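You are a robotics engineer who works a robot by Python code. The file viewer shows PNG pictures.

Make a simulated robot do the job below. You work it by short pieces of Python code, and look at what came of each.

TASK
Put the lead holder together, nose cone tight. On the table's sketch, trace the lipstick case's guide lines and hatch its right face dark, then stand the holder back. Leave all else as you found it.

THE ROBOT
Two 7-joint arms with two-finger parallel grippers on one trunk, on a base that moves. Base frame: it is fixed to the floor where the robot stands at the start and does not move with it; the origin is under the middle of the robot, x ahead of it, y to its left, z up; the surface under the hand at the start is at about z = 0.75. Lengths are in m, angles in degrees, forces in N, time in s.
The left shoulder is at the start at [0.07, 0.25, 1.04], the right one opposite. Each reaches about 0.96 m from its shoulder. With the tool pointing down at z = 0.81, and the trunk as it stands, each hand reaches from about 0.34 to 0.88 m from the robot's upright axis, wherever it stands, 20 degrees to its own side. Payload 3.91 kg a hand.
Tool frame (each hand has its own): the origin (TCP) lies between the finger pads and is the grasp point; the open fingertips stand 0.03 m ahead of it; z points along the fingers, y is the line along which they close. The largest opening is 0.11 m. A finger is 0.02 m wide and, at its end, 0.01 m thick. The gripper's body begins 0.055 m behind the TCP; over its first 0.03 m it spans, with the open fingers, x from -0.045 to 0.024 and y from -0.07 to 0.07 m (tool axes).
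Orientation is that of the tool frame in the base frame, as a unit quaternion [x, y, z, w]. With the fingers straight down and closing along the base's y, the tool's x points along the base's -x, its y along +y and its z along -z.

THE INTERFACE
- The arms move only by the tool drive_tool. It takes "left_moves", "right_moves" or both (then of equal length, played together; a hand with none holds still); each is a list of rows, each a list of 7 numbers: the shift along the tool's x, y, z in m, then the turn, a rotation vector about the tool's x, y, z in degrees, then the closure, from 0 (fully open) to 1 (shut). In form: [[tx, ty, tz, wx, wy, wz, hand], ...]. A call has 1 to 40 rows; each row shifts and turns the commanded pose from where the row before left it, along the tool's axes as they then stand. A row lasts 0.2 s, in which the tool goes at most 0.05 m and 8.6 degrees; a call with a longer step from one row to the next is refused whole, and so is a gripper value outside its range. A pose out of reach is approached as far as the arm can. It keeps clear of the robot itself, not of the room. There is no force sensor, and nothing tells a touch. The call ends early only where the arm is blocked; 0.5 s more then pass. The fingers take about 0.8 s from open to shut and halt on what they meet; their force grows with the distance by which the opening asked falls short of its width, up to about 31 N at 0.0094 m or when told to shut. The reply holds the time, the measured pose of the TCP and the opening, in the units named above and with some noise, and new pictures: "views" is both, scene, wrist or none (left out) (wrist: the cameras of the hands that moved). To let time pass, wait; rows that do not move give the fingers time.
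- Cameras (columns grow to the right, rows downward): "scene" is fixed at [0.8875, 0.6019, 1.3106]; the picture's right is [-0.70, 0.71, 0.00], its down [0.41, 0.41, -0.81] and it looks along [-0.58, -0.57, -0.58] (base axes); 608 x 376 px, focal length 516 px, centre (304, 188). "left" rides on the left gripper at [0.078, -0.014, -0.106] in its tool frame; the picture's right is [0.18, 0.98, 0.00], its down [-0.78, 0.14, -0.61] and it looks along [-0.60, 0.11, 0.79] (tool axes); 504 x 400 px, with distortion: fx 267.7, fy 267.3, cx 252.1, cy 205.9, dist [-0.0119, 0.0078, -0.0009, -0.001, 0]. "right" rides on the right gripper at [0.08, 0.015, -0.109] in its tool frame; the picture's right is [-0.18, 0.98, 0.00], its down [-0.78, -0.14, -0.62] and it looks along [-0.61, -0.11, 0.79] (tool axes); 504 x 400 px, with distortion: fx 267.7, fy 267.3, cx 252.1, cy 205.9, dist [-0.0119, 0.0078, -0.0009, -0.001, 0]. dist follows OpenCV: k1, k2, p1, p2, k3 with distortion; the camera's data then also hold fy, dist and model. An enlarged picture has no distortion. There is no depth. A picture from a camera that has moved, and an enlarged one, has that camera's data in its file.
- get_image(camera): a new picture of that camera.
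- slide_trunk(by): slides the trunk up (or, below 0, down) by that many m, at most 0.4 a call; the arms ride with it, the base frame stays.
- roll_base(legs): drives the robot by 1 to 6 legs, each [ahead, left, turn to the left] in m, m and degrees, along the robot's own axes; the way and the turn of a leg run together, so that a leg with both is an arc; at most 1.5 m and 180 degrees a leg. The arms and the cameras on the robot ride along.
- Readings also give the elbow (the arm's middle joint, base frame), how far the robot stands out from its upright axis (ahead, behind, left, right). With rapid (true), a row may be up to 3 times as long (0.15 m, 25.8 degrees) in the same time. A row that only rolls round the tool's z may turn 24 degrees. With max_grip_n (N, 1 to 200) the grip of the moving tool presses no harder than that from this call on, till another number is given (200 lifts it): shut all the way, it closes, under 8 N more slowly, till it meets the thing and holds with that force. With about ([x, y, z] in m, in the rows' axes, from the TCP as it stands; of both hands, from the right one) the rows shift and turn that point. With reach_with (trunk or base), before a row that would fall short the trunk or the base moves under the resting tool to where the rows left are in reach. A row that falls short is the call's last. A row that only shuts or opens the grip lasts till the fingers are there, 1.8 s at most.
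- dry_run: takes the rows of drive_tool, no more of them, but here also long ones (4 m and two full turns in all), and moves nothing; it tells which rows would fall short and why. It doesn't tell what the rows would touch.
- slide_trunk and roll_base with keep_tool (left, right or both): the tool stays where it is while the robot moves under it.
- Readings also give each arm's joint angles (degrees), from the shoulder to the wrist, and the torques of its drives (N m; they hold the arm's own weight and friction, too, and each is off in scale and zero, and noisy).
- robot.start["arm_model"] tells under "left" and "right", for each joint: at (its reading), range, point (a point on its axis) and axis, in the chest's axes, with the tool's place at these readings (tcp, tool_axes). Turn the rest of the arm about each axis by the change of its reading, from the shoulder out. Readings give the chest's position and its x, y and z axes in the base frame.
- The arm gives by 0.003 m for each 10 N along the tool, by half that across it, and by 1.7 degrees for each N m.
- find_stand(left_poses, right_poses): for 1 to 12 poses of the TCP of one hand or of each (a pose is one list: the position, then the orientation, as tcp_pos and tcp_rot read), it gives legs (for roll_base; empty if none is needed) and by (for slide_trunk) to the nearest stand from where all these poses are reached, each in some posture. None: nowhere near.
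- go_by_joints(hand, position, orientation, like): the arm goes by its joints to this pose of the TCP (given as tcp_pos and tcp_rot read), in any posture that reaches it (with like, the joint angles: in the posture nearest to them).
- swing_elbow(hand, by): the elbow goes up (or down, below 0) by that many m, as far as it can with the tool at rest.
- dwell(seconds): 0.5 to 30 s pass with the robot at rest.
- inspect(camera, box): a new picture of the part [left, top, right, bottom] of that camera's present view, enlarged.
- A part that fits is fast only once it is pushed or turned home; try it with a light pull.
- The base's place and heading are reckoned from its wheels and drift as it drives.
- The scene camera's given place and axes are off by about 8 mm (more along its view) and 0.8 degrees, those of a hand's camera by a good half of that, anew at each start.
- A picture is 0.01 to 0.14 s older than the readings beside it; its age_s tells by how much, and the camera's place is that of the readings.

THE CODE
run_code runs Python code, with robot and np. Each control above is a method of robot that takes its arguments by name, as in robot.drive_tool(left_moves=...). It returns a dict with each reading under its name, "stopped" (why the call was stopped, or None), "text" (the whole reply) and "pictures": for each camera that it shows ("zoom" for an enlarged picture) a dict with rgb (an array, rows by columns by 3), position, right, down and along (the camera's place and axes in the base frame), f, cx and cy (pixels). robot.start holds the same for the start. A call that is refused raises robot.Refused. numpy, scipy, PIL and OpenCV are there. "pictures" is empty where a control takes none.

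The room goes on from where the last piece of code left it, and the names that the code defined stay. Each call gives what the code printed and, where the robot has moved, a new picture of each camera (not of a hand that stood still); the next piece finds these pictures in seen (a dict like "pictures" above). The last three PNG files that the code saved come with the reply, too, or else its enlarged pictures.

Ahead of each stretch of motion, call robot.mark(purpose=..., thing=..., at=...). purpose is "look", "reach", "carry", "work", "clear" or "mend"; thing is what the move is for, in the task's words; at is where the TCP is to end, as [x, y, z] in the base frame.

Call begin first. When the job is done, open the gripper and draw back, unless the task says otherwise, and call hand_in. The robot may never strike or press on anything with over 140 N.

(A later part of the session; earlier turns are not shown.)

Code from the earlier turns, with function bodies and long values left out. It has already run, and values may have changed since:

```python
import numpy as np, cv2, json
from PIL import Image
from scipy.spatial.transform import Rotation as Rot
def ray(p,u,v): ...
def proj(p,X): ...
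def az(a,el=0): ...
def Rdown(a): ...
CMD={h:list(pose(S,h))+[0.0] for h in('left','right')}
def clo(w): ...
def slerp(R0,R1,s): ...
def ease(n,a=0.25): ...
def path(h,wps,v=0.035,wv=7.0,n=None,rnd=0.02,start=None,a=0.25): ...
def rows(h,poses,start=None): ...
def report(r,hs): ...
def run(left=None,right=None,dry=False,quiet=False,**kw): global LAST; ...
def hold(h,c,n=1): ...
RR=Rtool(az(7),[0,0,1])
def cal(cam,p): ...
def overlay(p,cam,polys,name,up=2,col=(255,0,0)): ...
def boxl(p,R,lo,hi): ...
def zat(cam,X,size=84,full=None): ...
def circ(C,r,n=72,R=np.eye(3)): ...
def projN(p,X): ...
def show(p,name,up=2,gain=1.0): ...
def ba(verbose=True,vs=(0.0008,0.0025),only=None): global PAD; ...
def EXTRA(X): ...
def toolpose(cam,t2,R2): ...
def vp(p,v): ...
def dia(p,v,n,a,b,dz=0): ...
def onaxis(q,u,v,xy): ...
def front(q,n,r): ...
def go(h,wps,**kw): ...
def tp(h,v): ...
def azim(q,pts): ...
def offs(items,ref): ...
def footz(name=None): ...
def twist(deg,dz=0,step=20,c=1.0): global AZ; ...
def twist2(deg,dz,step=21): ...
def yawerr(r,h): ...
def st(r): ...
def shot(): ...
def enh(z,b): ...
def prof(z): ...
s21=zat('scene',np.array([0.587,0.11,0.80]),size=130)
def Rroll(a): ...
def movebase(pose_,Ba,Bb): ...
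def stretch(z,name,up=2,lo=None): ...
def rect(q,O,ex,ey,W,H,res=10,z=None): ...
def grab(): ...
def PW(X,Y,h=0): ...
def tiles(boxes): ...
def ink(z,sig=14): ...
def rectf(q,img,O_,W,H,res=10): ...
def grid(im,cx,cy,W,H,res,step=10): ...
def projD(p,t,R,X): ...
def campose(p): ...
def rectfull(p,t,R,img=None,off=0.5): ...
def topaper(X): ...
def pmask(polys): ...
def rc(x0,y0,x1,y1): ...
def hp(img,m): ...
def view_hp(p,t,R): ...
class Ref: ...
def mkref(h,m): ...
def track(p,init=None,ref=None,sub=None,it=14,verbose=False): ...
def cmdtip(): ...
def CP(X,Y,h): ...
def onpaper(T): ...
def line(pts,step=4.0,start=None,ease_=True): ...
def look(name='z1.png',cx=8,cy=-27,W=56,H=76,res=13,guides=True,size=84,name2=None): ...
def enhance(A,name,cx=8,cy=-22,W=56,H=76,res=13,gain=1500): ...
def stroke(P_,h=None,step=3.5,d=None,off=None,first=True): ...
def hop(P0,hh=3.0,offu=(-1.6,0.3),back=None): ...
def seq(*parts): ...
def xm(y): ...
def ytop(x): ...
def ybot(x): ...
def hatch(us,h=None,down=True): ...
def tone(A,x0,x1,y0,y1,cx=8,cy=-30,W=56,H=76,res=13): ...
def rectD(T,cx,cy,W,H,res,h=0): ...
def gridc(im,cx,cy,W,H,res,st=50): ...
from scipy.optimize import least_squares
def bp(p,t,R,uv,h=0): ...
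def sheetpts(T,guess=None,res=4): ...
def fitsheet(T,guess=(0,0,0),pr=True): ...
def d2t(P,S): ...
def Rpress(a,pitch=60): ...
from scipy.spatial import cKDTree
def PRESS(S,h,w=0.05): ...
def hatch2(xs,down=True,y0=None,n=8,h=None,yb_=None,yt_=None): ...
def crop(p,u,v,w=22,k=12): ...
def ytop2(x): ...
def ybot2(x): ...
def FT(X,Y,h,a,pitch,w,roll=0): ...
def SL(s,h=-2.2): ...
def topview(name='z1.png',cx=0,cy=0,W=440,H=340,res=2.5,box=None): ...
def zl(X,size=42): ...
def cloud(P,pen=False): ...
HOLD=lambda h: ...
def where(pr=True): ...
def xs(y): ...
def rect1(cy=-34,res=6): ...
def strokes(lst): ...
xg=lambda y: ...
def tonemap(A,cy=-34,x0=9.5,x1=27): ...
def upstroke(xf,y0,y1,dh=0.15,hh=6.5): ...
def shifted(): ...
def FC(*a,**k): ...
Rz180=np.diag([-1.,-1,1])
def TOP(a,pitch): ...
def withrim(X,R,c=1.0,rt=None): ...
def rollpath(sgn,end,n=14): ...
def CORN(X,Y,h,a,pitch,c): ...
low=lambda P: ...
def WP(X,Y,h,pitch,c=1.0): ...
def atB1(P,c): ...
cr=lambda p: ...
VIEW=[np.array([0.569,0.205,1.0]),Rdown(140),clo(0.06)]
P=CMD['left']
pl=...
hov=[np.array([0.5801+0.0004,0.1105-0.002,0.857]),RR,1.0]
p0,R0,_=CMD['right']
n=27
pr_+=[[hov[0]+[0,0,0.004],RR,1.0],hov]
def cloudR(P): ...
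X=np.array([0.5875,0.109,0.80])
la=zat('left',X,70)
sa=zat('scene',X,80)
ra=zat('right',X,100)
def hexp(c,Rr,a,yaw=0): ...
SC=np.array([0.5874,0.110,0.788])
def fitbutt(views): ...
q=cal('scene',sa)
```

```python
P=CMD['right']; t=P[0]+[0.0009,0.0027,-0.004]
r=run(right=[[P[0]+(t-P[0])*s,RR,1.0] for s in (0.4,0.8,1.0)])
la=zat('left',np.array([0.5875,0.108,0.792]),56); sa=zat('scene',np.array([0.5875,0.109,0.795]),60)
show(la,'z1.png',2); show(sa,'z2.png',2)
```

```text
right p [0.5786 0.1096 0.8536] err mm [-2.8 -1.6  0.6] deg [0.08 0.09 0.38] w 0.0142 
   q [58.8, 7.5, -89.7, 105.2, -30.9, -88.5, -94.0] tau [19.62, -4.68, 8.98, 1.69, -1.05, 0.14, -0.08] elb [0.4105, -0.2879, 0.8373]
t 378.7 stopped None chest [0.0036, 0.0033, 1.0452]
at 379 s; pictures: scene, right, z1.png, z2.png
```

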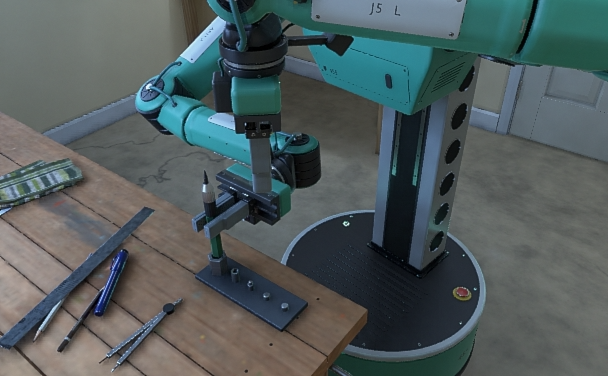

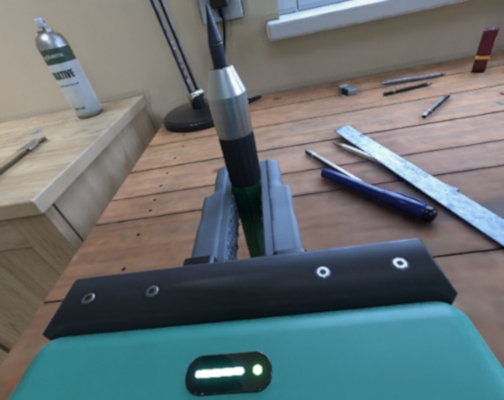

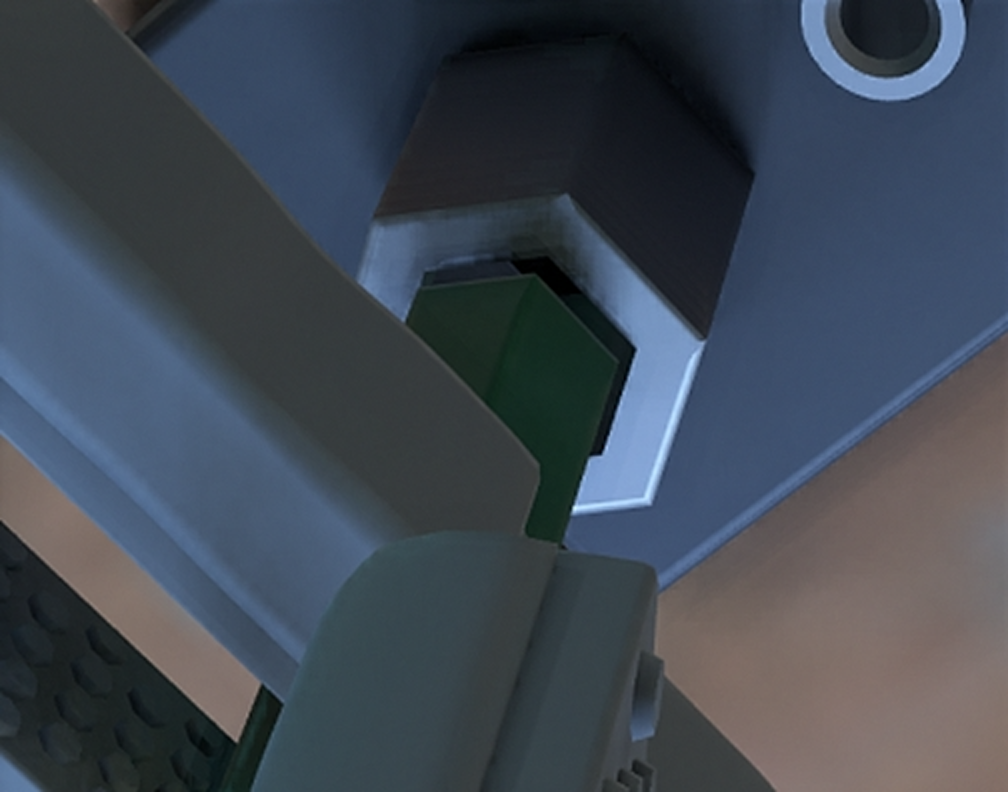

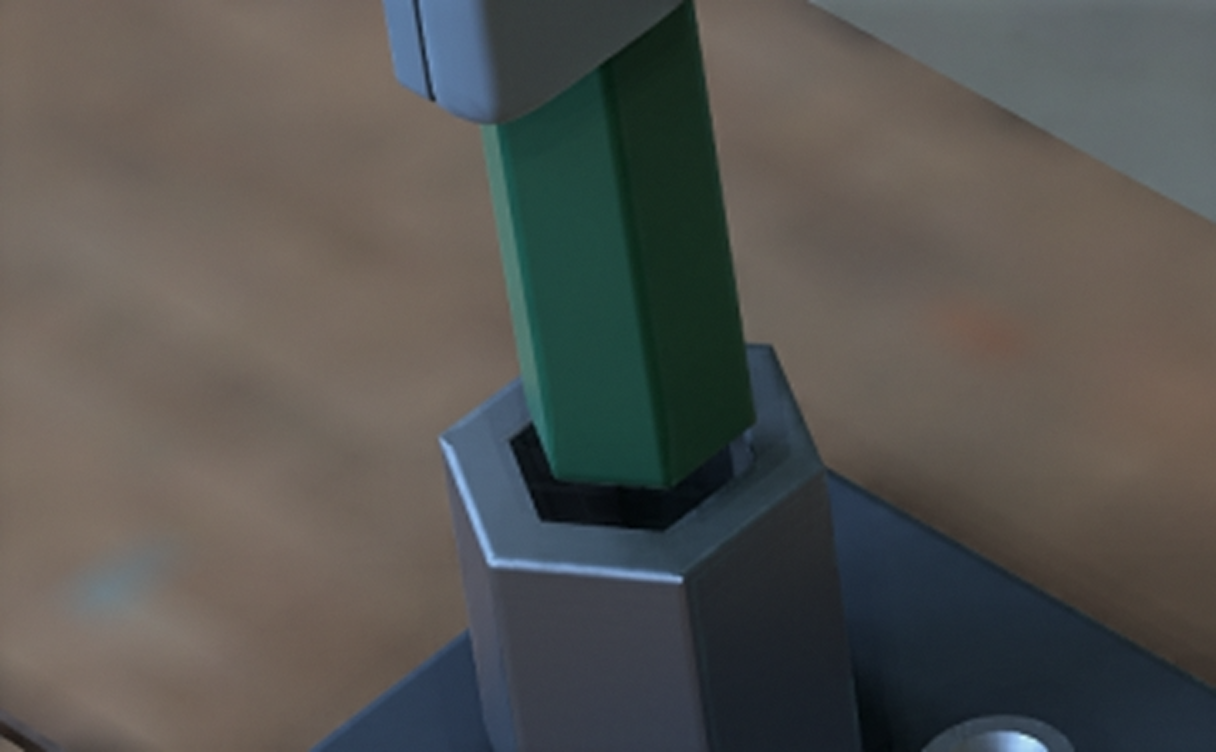

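```python
off=fitbutt([(cal('left',la),{187:(373,218),127:(568,194),67:(706,340),7:(652,505)},{187:(421,288),127:(534,274),67:(619,362)}),
 (cal('scene',sa),{307:(439,438),7:(492,567),67:(686,582),127:(825,468),187:(772,346)},{7:(555,479),67:(669,488),127:(755,422)})])
```

```text
offset mm [-0.78  0.38  3.77] yaw 0.49 radii [14.45  8.57] res [ 1.5 -1.9  1.8 -0.6  0.1  2.  -3.4  0.6 -1.1  0.4  1.7  0.1 -0.6 -0.5  2.3 -0.6 -3.3 -2.7 -2.4 -0.4  1.1  3.   2.4  0.7 -0.5 -0.5  1.1 -0.1 -0.8  0.5]
at 379 s; pictures: none, as the robot has not moved
```

```python
P=CMD['right']; t=P[0]+[0.001,-0.0003,0]
robot.mark(purpose='carry',thing='lead holder',at=[float(t[0]),float(t[1]),0.8205])
r=run(right=[[t+[0,0,-d],RR,1.0] for d in (0.001,0.003,0.005,0.007)])
la=zat('left',np.array([0.5875,0.108,0.792]),56); sa=zat('scene',np.array([0.5875,0.109,0.795]),60)
show(la,'z1.png',2); show(sa,'z2.png',2)
```

```text
right p [0.5805 0.1082 0.8459] err mm [-1.9 -2.7 -0.1] deg [-0.01  0.24  0.3 ] w 0.0142 
   q [58.4, 7.6, -90.1, 104.5, -31.4, -87.9, -93.5] tau [19.4, -4.54, 8.81, 2.05, -0.89, 0.34, 0.0] elb [0.4052, -0.2879, 0.8384]
t 379.7 stopped None chest [0.0034, 0.0032, 1.0452]
at 380 s; pictures: scene, right, z1.png, z2.png
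```

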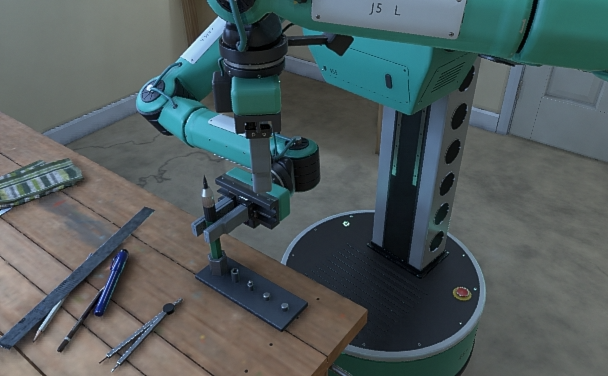

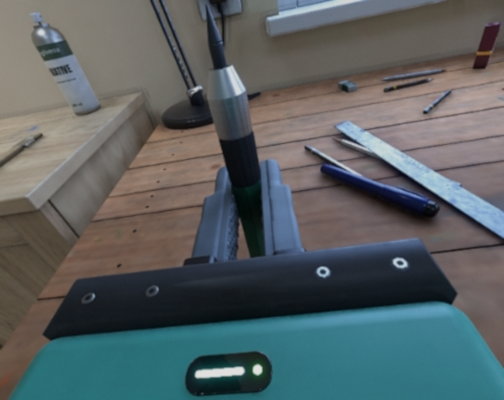

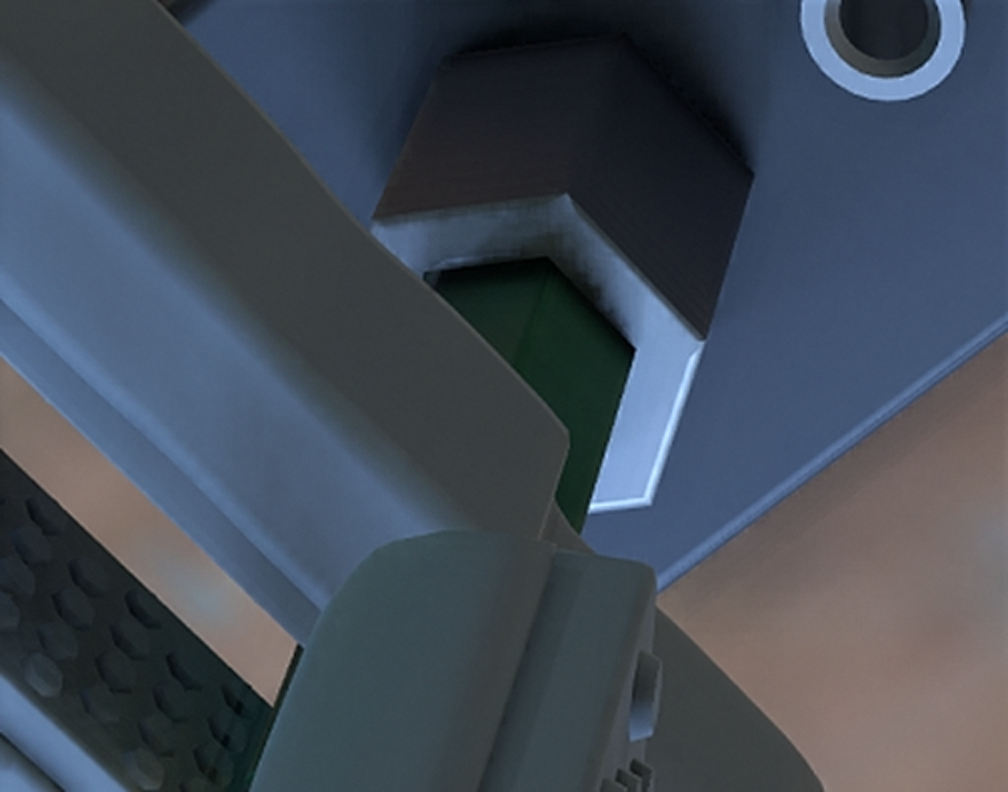

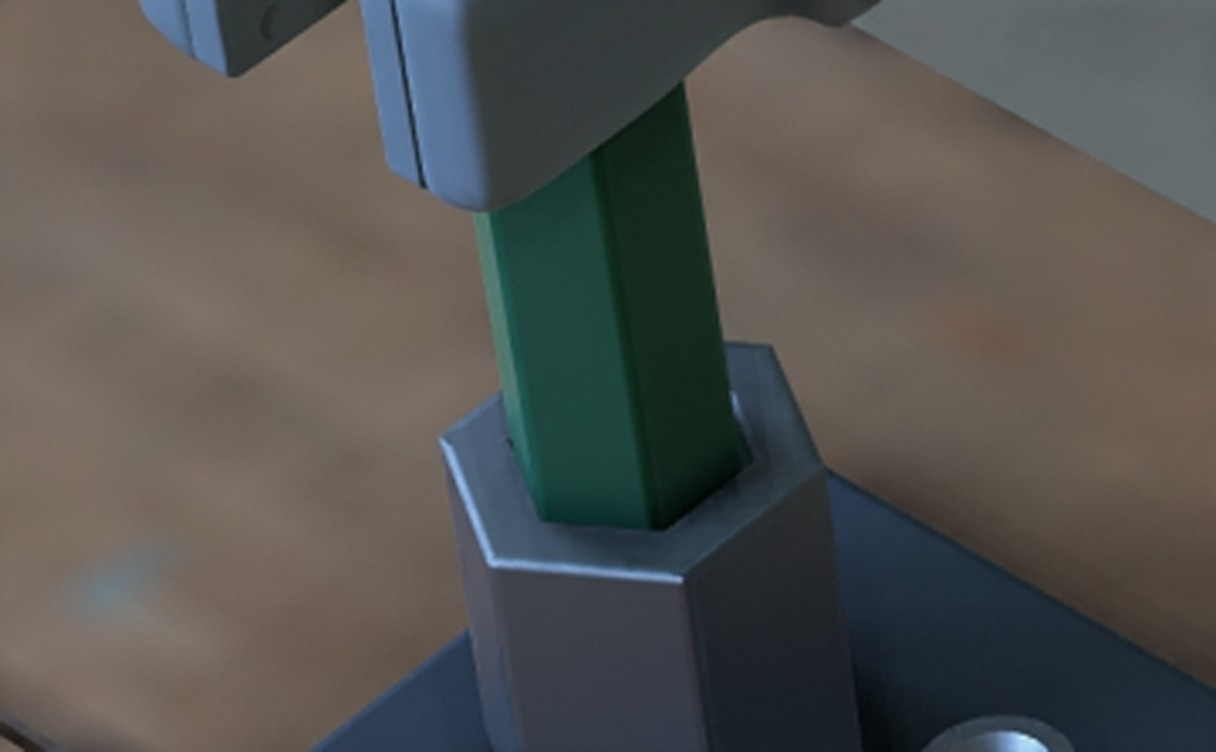

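```python
P=CMD['right']; t=np.array([P[0][0]-0.0003,P[0][1],0.8186])
r=run(right=go('right',[[t,RR,1.0]],v=0.0055))
sa=zat('scene',np.array([0.5875,0.109,0.835]),160); show(sa,'z1.png',2)
q=cal('scene',sa); ref=cal('scene',s21)
show(s21,'z2.png',2)
```

```text
right p [0.5802 0.1082 0.8207] err mm [-1.9 -2.7  2.1] deg [-0.22 -0.34  0.37] w 0.0142 
   q [57.1, 7.7, -92.3, 102.4, -33.6, -87.2, -90.9] tau [16.82, -3.66, 7.16, 1.22, -0.2, 0.22, -0.04] elb [0.4011, -0.287, 0.828]
t 381.3 stopped None chest [0.0034, 0.0019, 1.044]
at 381 s; pictures: scene, right, z1.png, z2.png
```

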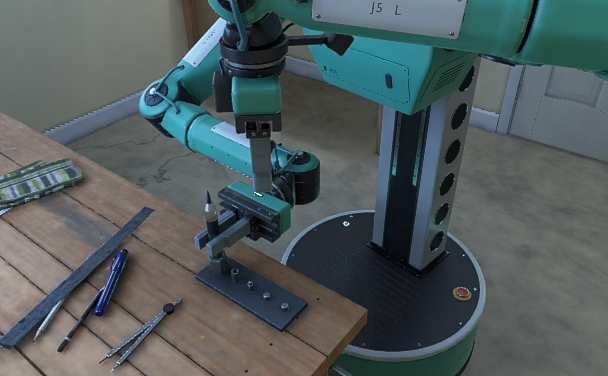

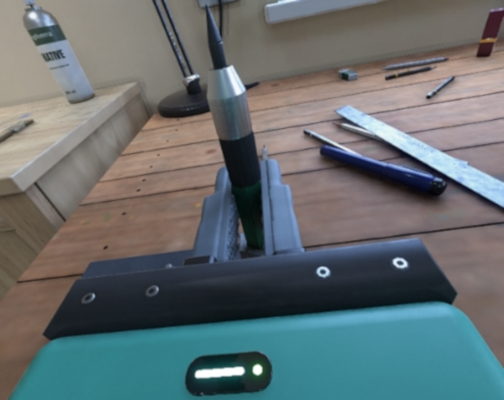

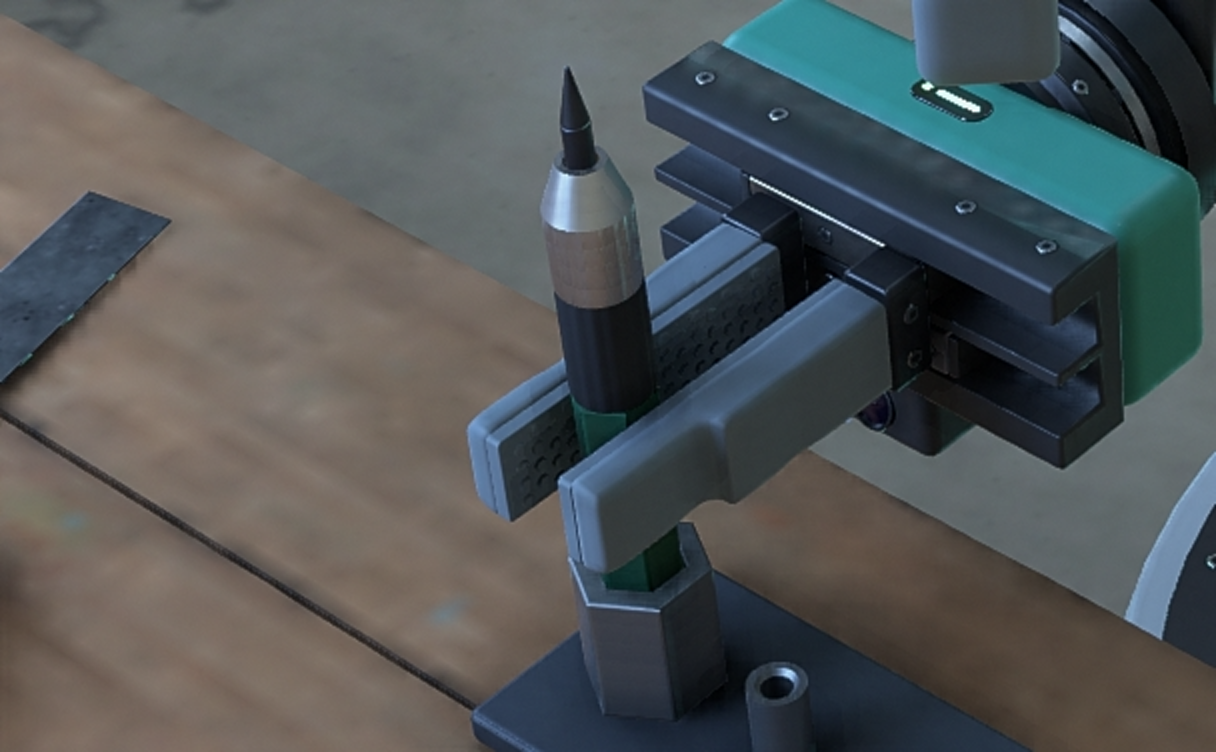

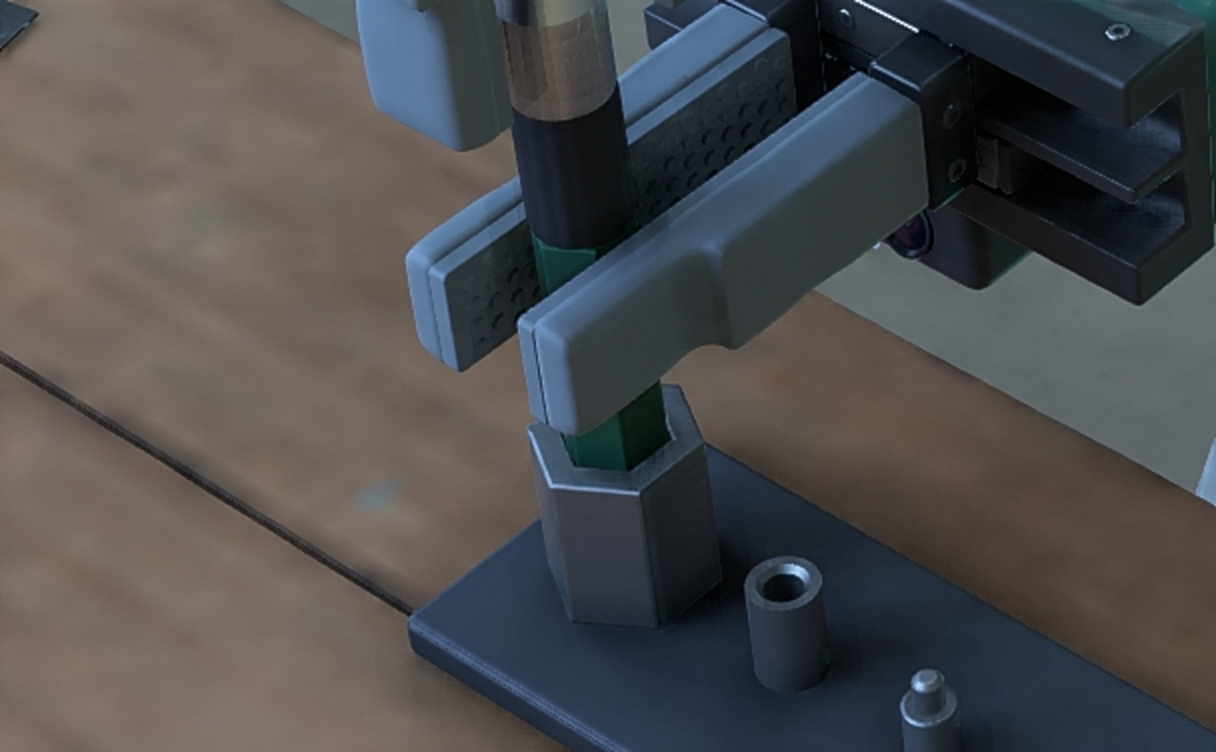

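```python
def hz(q,uv): 
    o,d=ray(q,uv[0]/2,uv[1]/2); c=np.array([0.5874,0.110])+0.008*np.array([0.52,0.85]); s=(c-o[:2])@d[:2]/(d[:2]@d[:2]); return (o+d*s)[2]
print(hz(q,(610,414)),hz(ref,(578,249)),hz(q,(600,306)),hz(ref,(565,121)))
P=CMD['right']
endR=[P[0]-0.10*P[1][:,2]+[0,-0.02,0.05],RR,clo(0.08)]
robot.mark(purpose='clear',thing='lead holder',at=[float(x) for x in endR[0]])
r=run(right=[[P[0]+[0,0,0.001],RR,clo(0.05)]],quiet=True)
r=run(right=hold('right',clo(0.05)),quiet=True) if r['right_gripper_width']<0.04 else r
pr_=go('right',[[P[0]-0.055*P[1][:,2]+[0,0,0.004],RR,clo(0.08),0.02],endR],v=0.03)
pl=go('left',[[np.array([0.53,0.27,1.04]),Rdown(140),clo(0.08)]],v=0.02)
print([round(1000*cKDTree(cloud(pl[min(i,len(pl)-1)])).query(cloud(pr_[min(i,len(pr_)-1)]))[0].min()) for i in range(max(len(pl),len(pr_)))])
r=run(left=pl,right=pr_)
sa=zat('scene',np.array([0.5875,0.109,0.835]),160); show(sa,'z1.png',2)
ra=zat('right',np.array([0.5875,0.109,0.85]),200); show(ra,'z2.png',2)
```

```text
0.833121572257902 0.8335930074506881 0.8588040789452372 0.858359490800511
[67, 85, 104, 122, 141, 157, 157]
left p [0.5289 0.2689 1.0381] err mm [-1.1 -1.1 -1.9] deg [-0.15 -0.07  0.12] w 0.0804 
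   q [117.9, 53.2, -97.2, 107.3, 110.3, -99.4, 15.5] tau [17.86, -5.91, 9.75, -3.17, 0.07, -0.15, -0.01] elb [0.3014, 0.5556, 1.1642]
right p [0.4833 0.0767 0.867 ] err mm [ 0.5 -2.  -1.6] deg [-0.32 -0.1   0.46] w 0.0801 
   q [56.1, 9.9, -93.9, 121.0, -35.9, -101.4, -99.4] tau [16.1, -4.15, 7.11, 3.16, -0.79, 0.31, -0.08] elb [0.3945, -0.303, 0.8215]
t 383.9 stopped None chest [0.003, 0.0034, 1.0453]
at 384 s; pictures: scene, right, left, z1.png, z2.png
```

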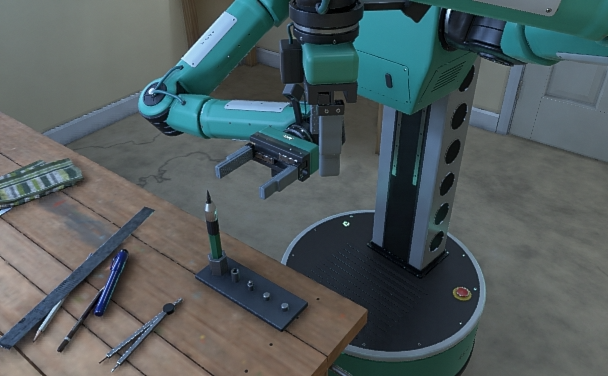

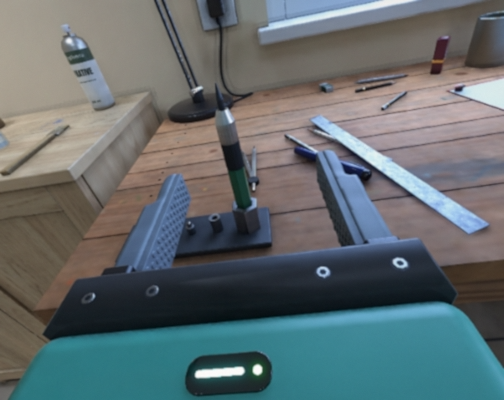

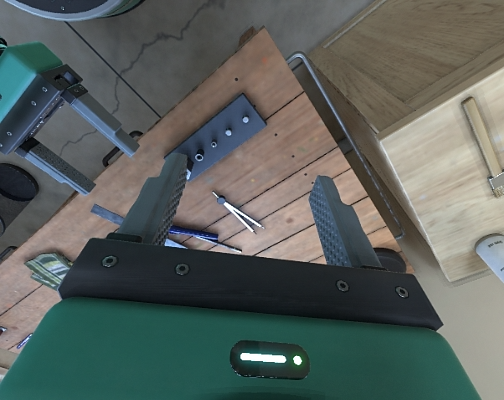

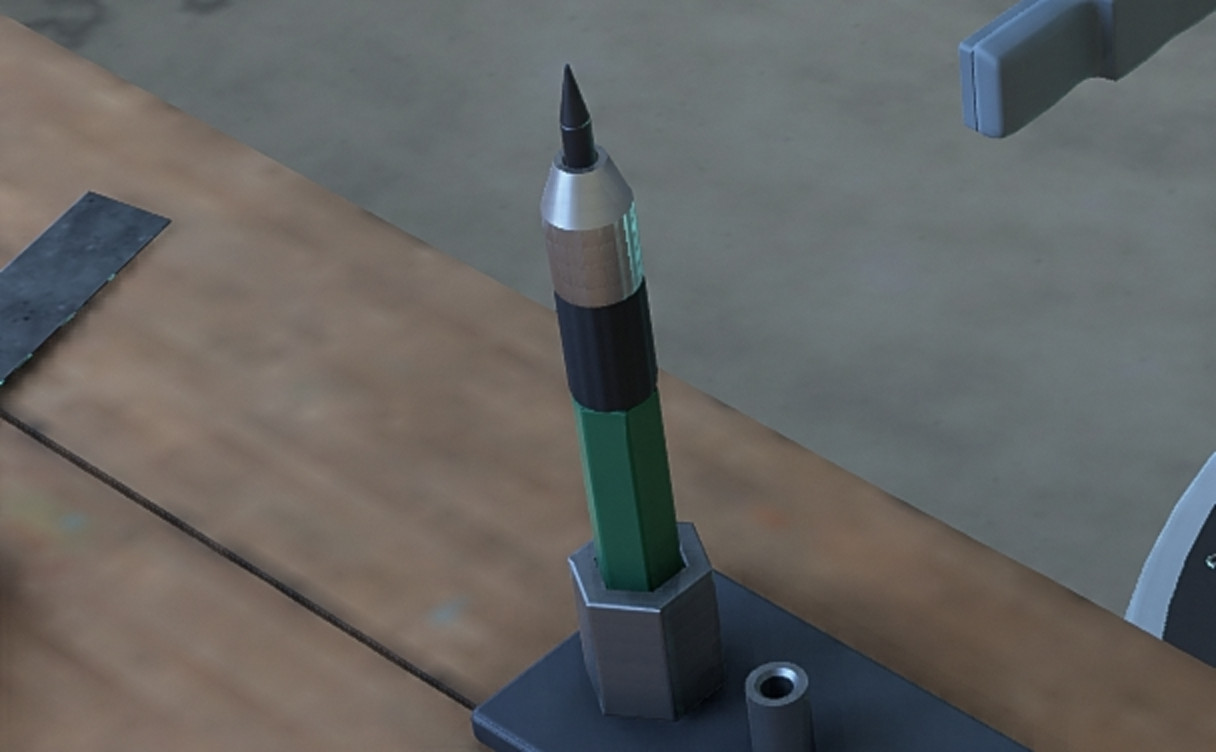

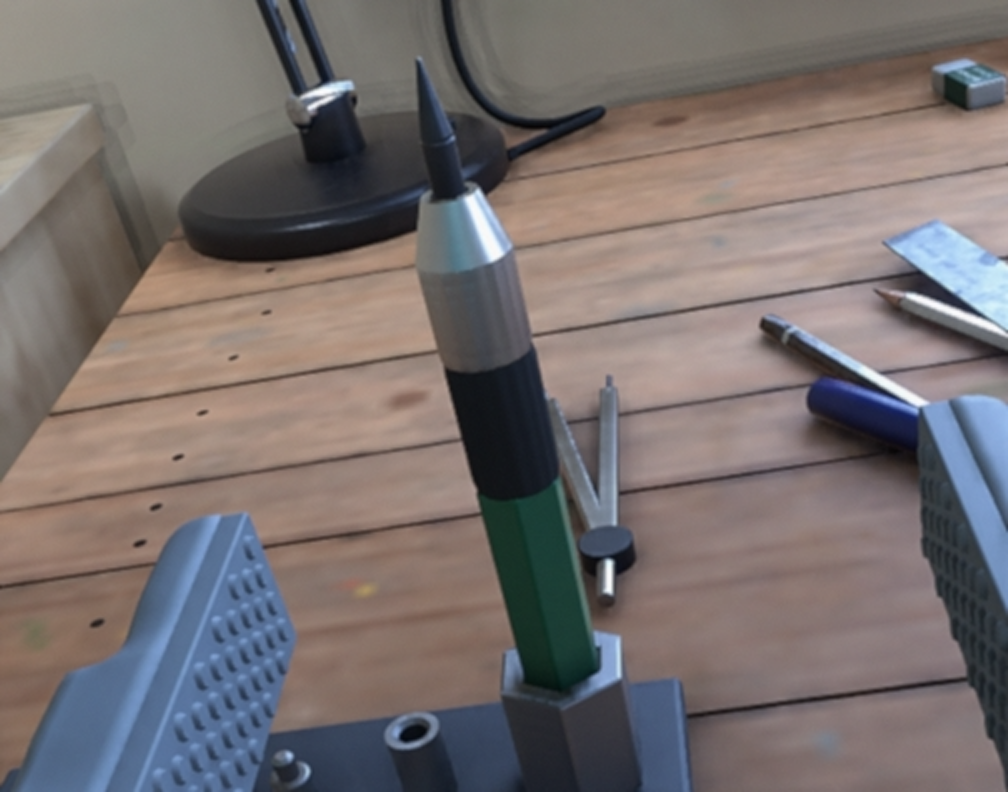

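```python
s0=robot.start['pictures']['scene']; s1=robot.get_image(camera='scene')['pictures']['scene']
sA=np.asarray(s0['rgb']); sB=np.asarray(s1['rgb'])
Image.fromarray(cv2.resize(np.vstack([sA[145:235,0:120],sB[145:235,0:120]]),None,fx=6,fy=6,interpolation=cv2.INTER_CUBIC)).save('z1.png')
def rectS(p,c=(0.66,-0.27),W=0.36,res=2000,z=0.765):
    q=cal('scene',p); u=(np.arange(int(W*res))/res-W/2); U,V=np.meshgrid(u,u)
    X=np.c_[c[0]-V.ravel(),c[1]-U.ravel(),np.full(U.size,z)]; uv=(projN(q,X)-0.5).astype(np.float32)
    return cv2.remap(np.asarray(p['rgb']),uv[:,0].reshape(U.shape),uv[:,1].reshape(U.shape),cv2.INTER_CUBIC)
a,b=rectS(s0),rectS(s1); Image.fromarray(np.hstack([a,b])).save('z2.png')
Image.fromarray(np.clip(cv2.absdiff(sA,sB).astype(int)*3,0,255).astype(np.uint8)).resize((1216,752)).save('z3.png')
```

```text
at 384 s; pictures: z1.png, z2.png, z3.png
```

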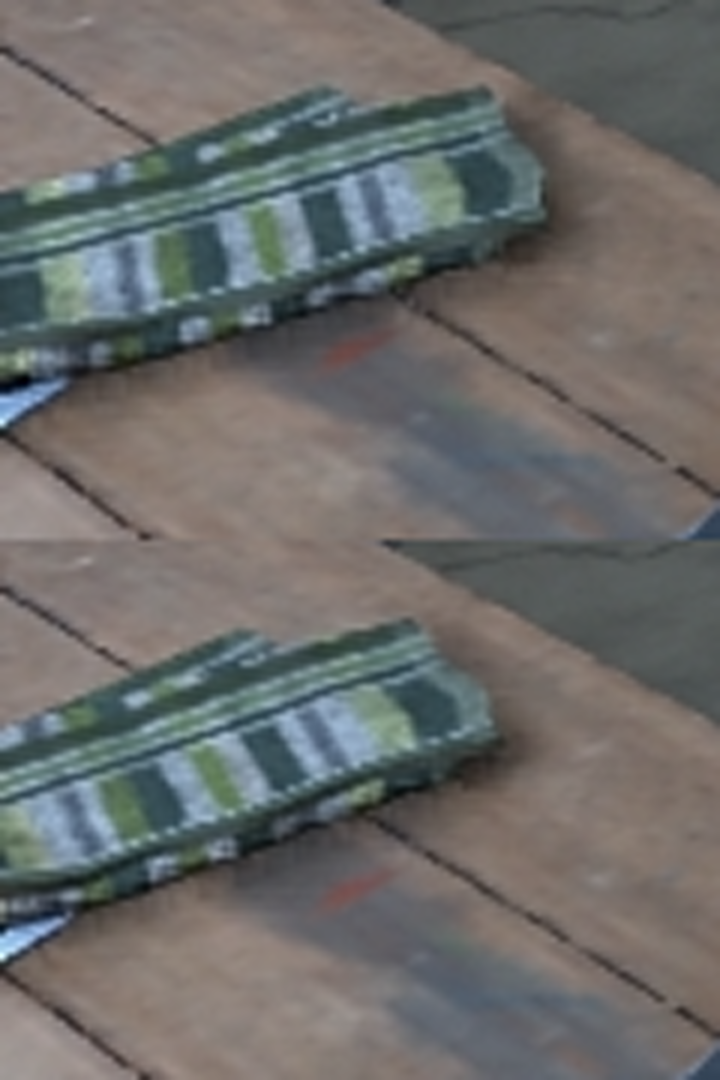

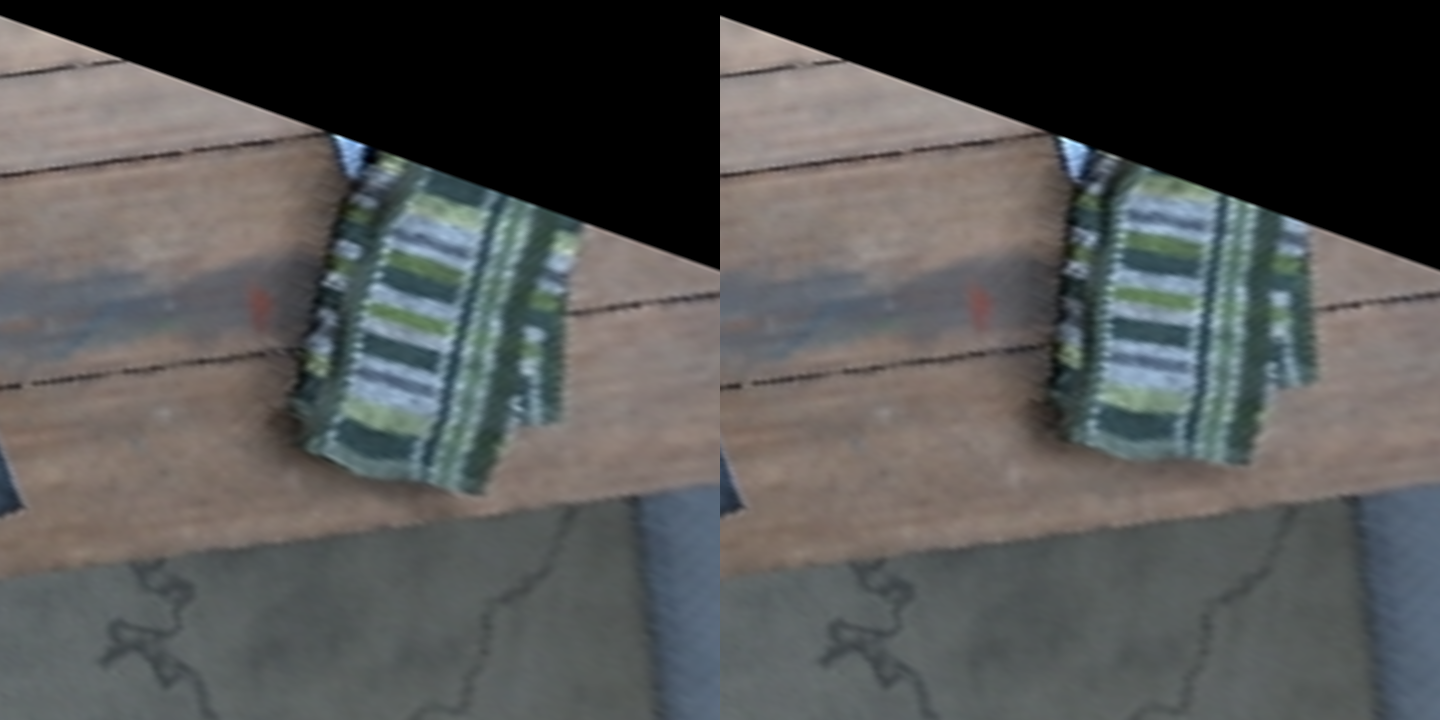

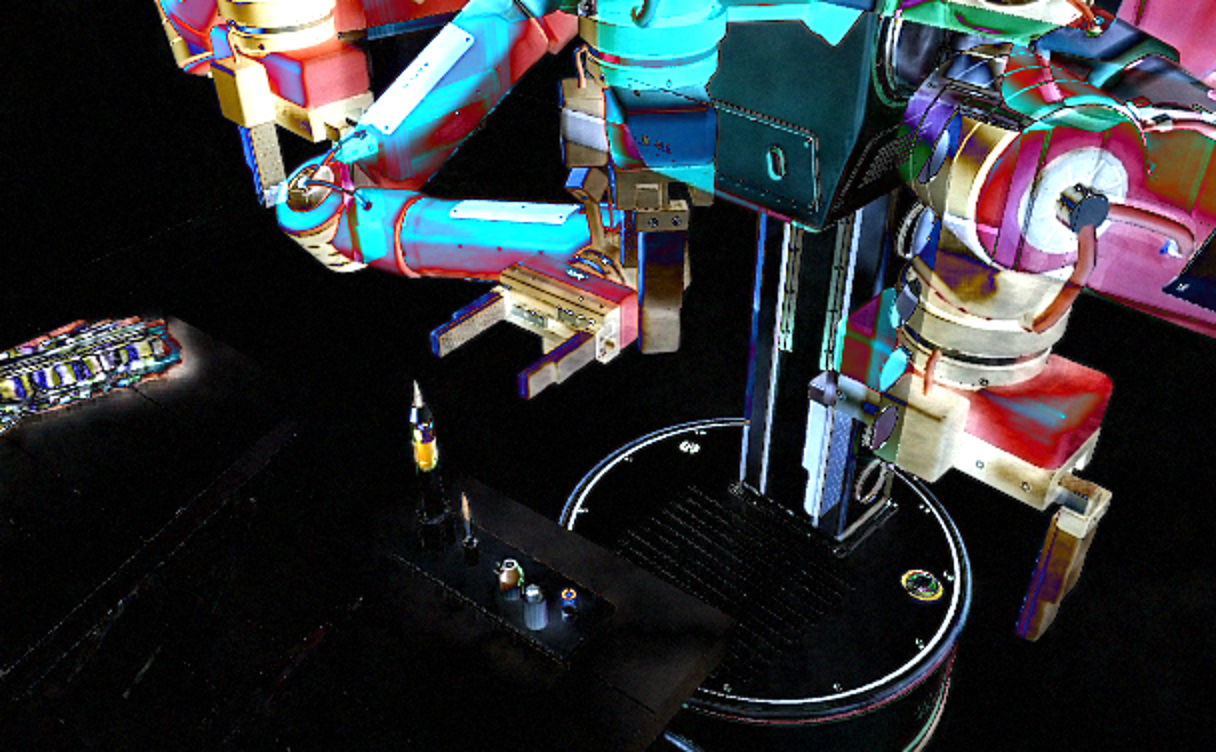

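Request:
hand_in()

```text
Handed in.
```

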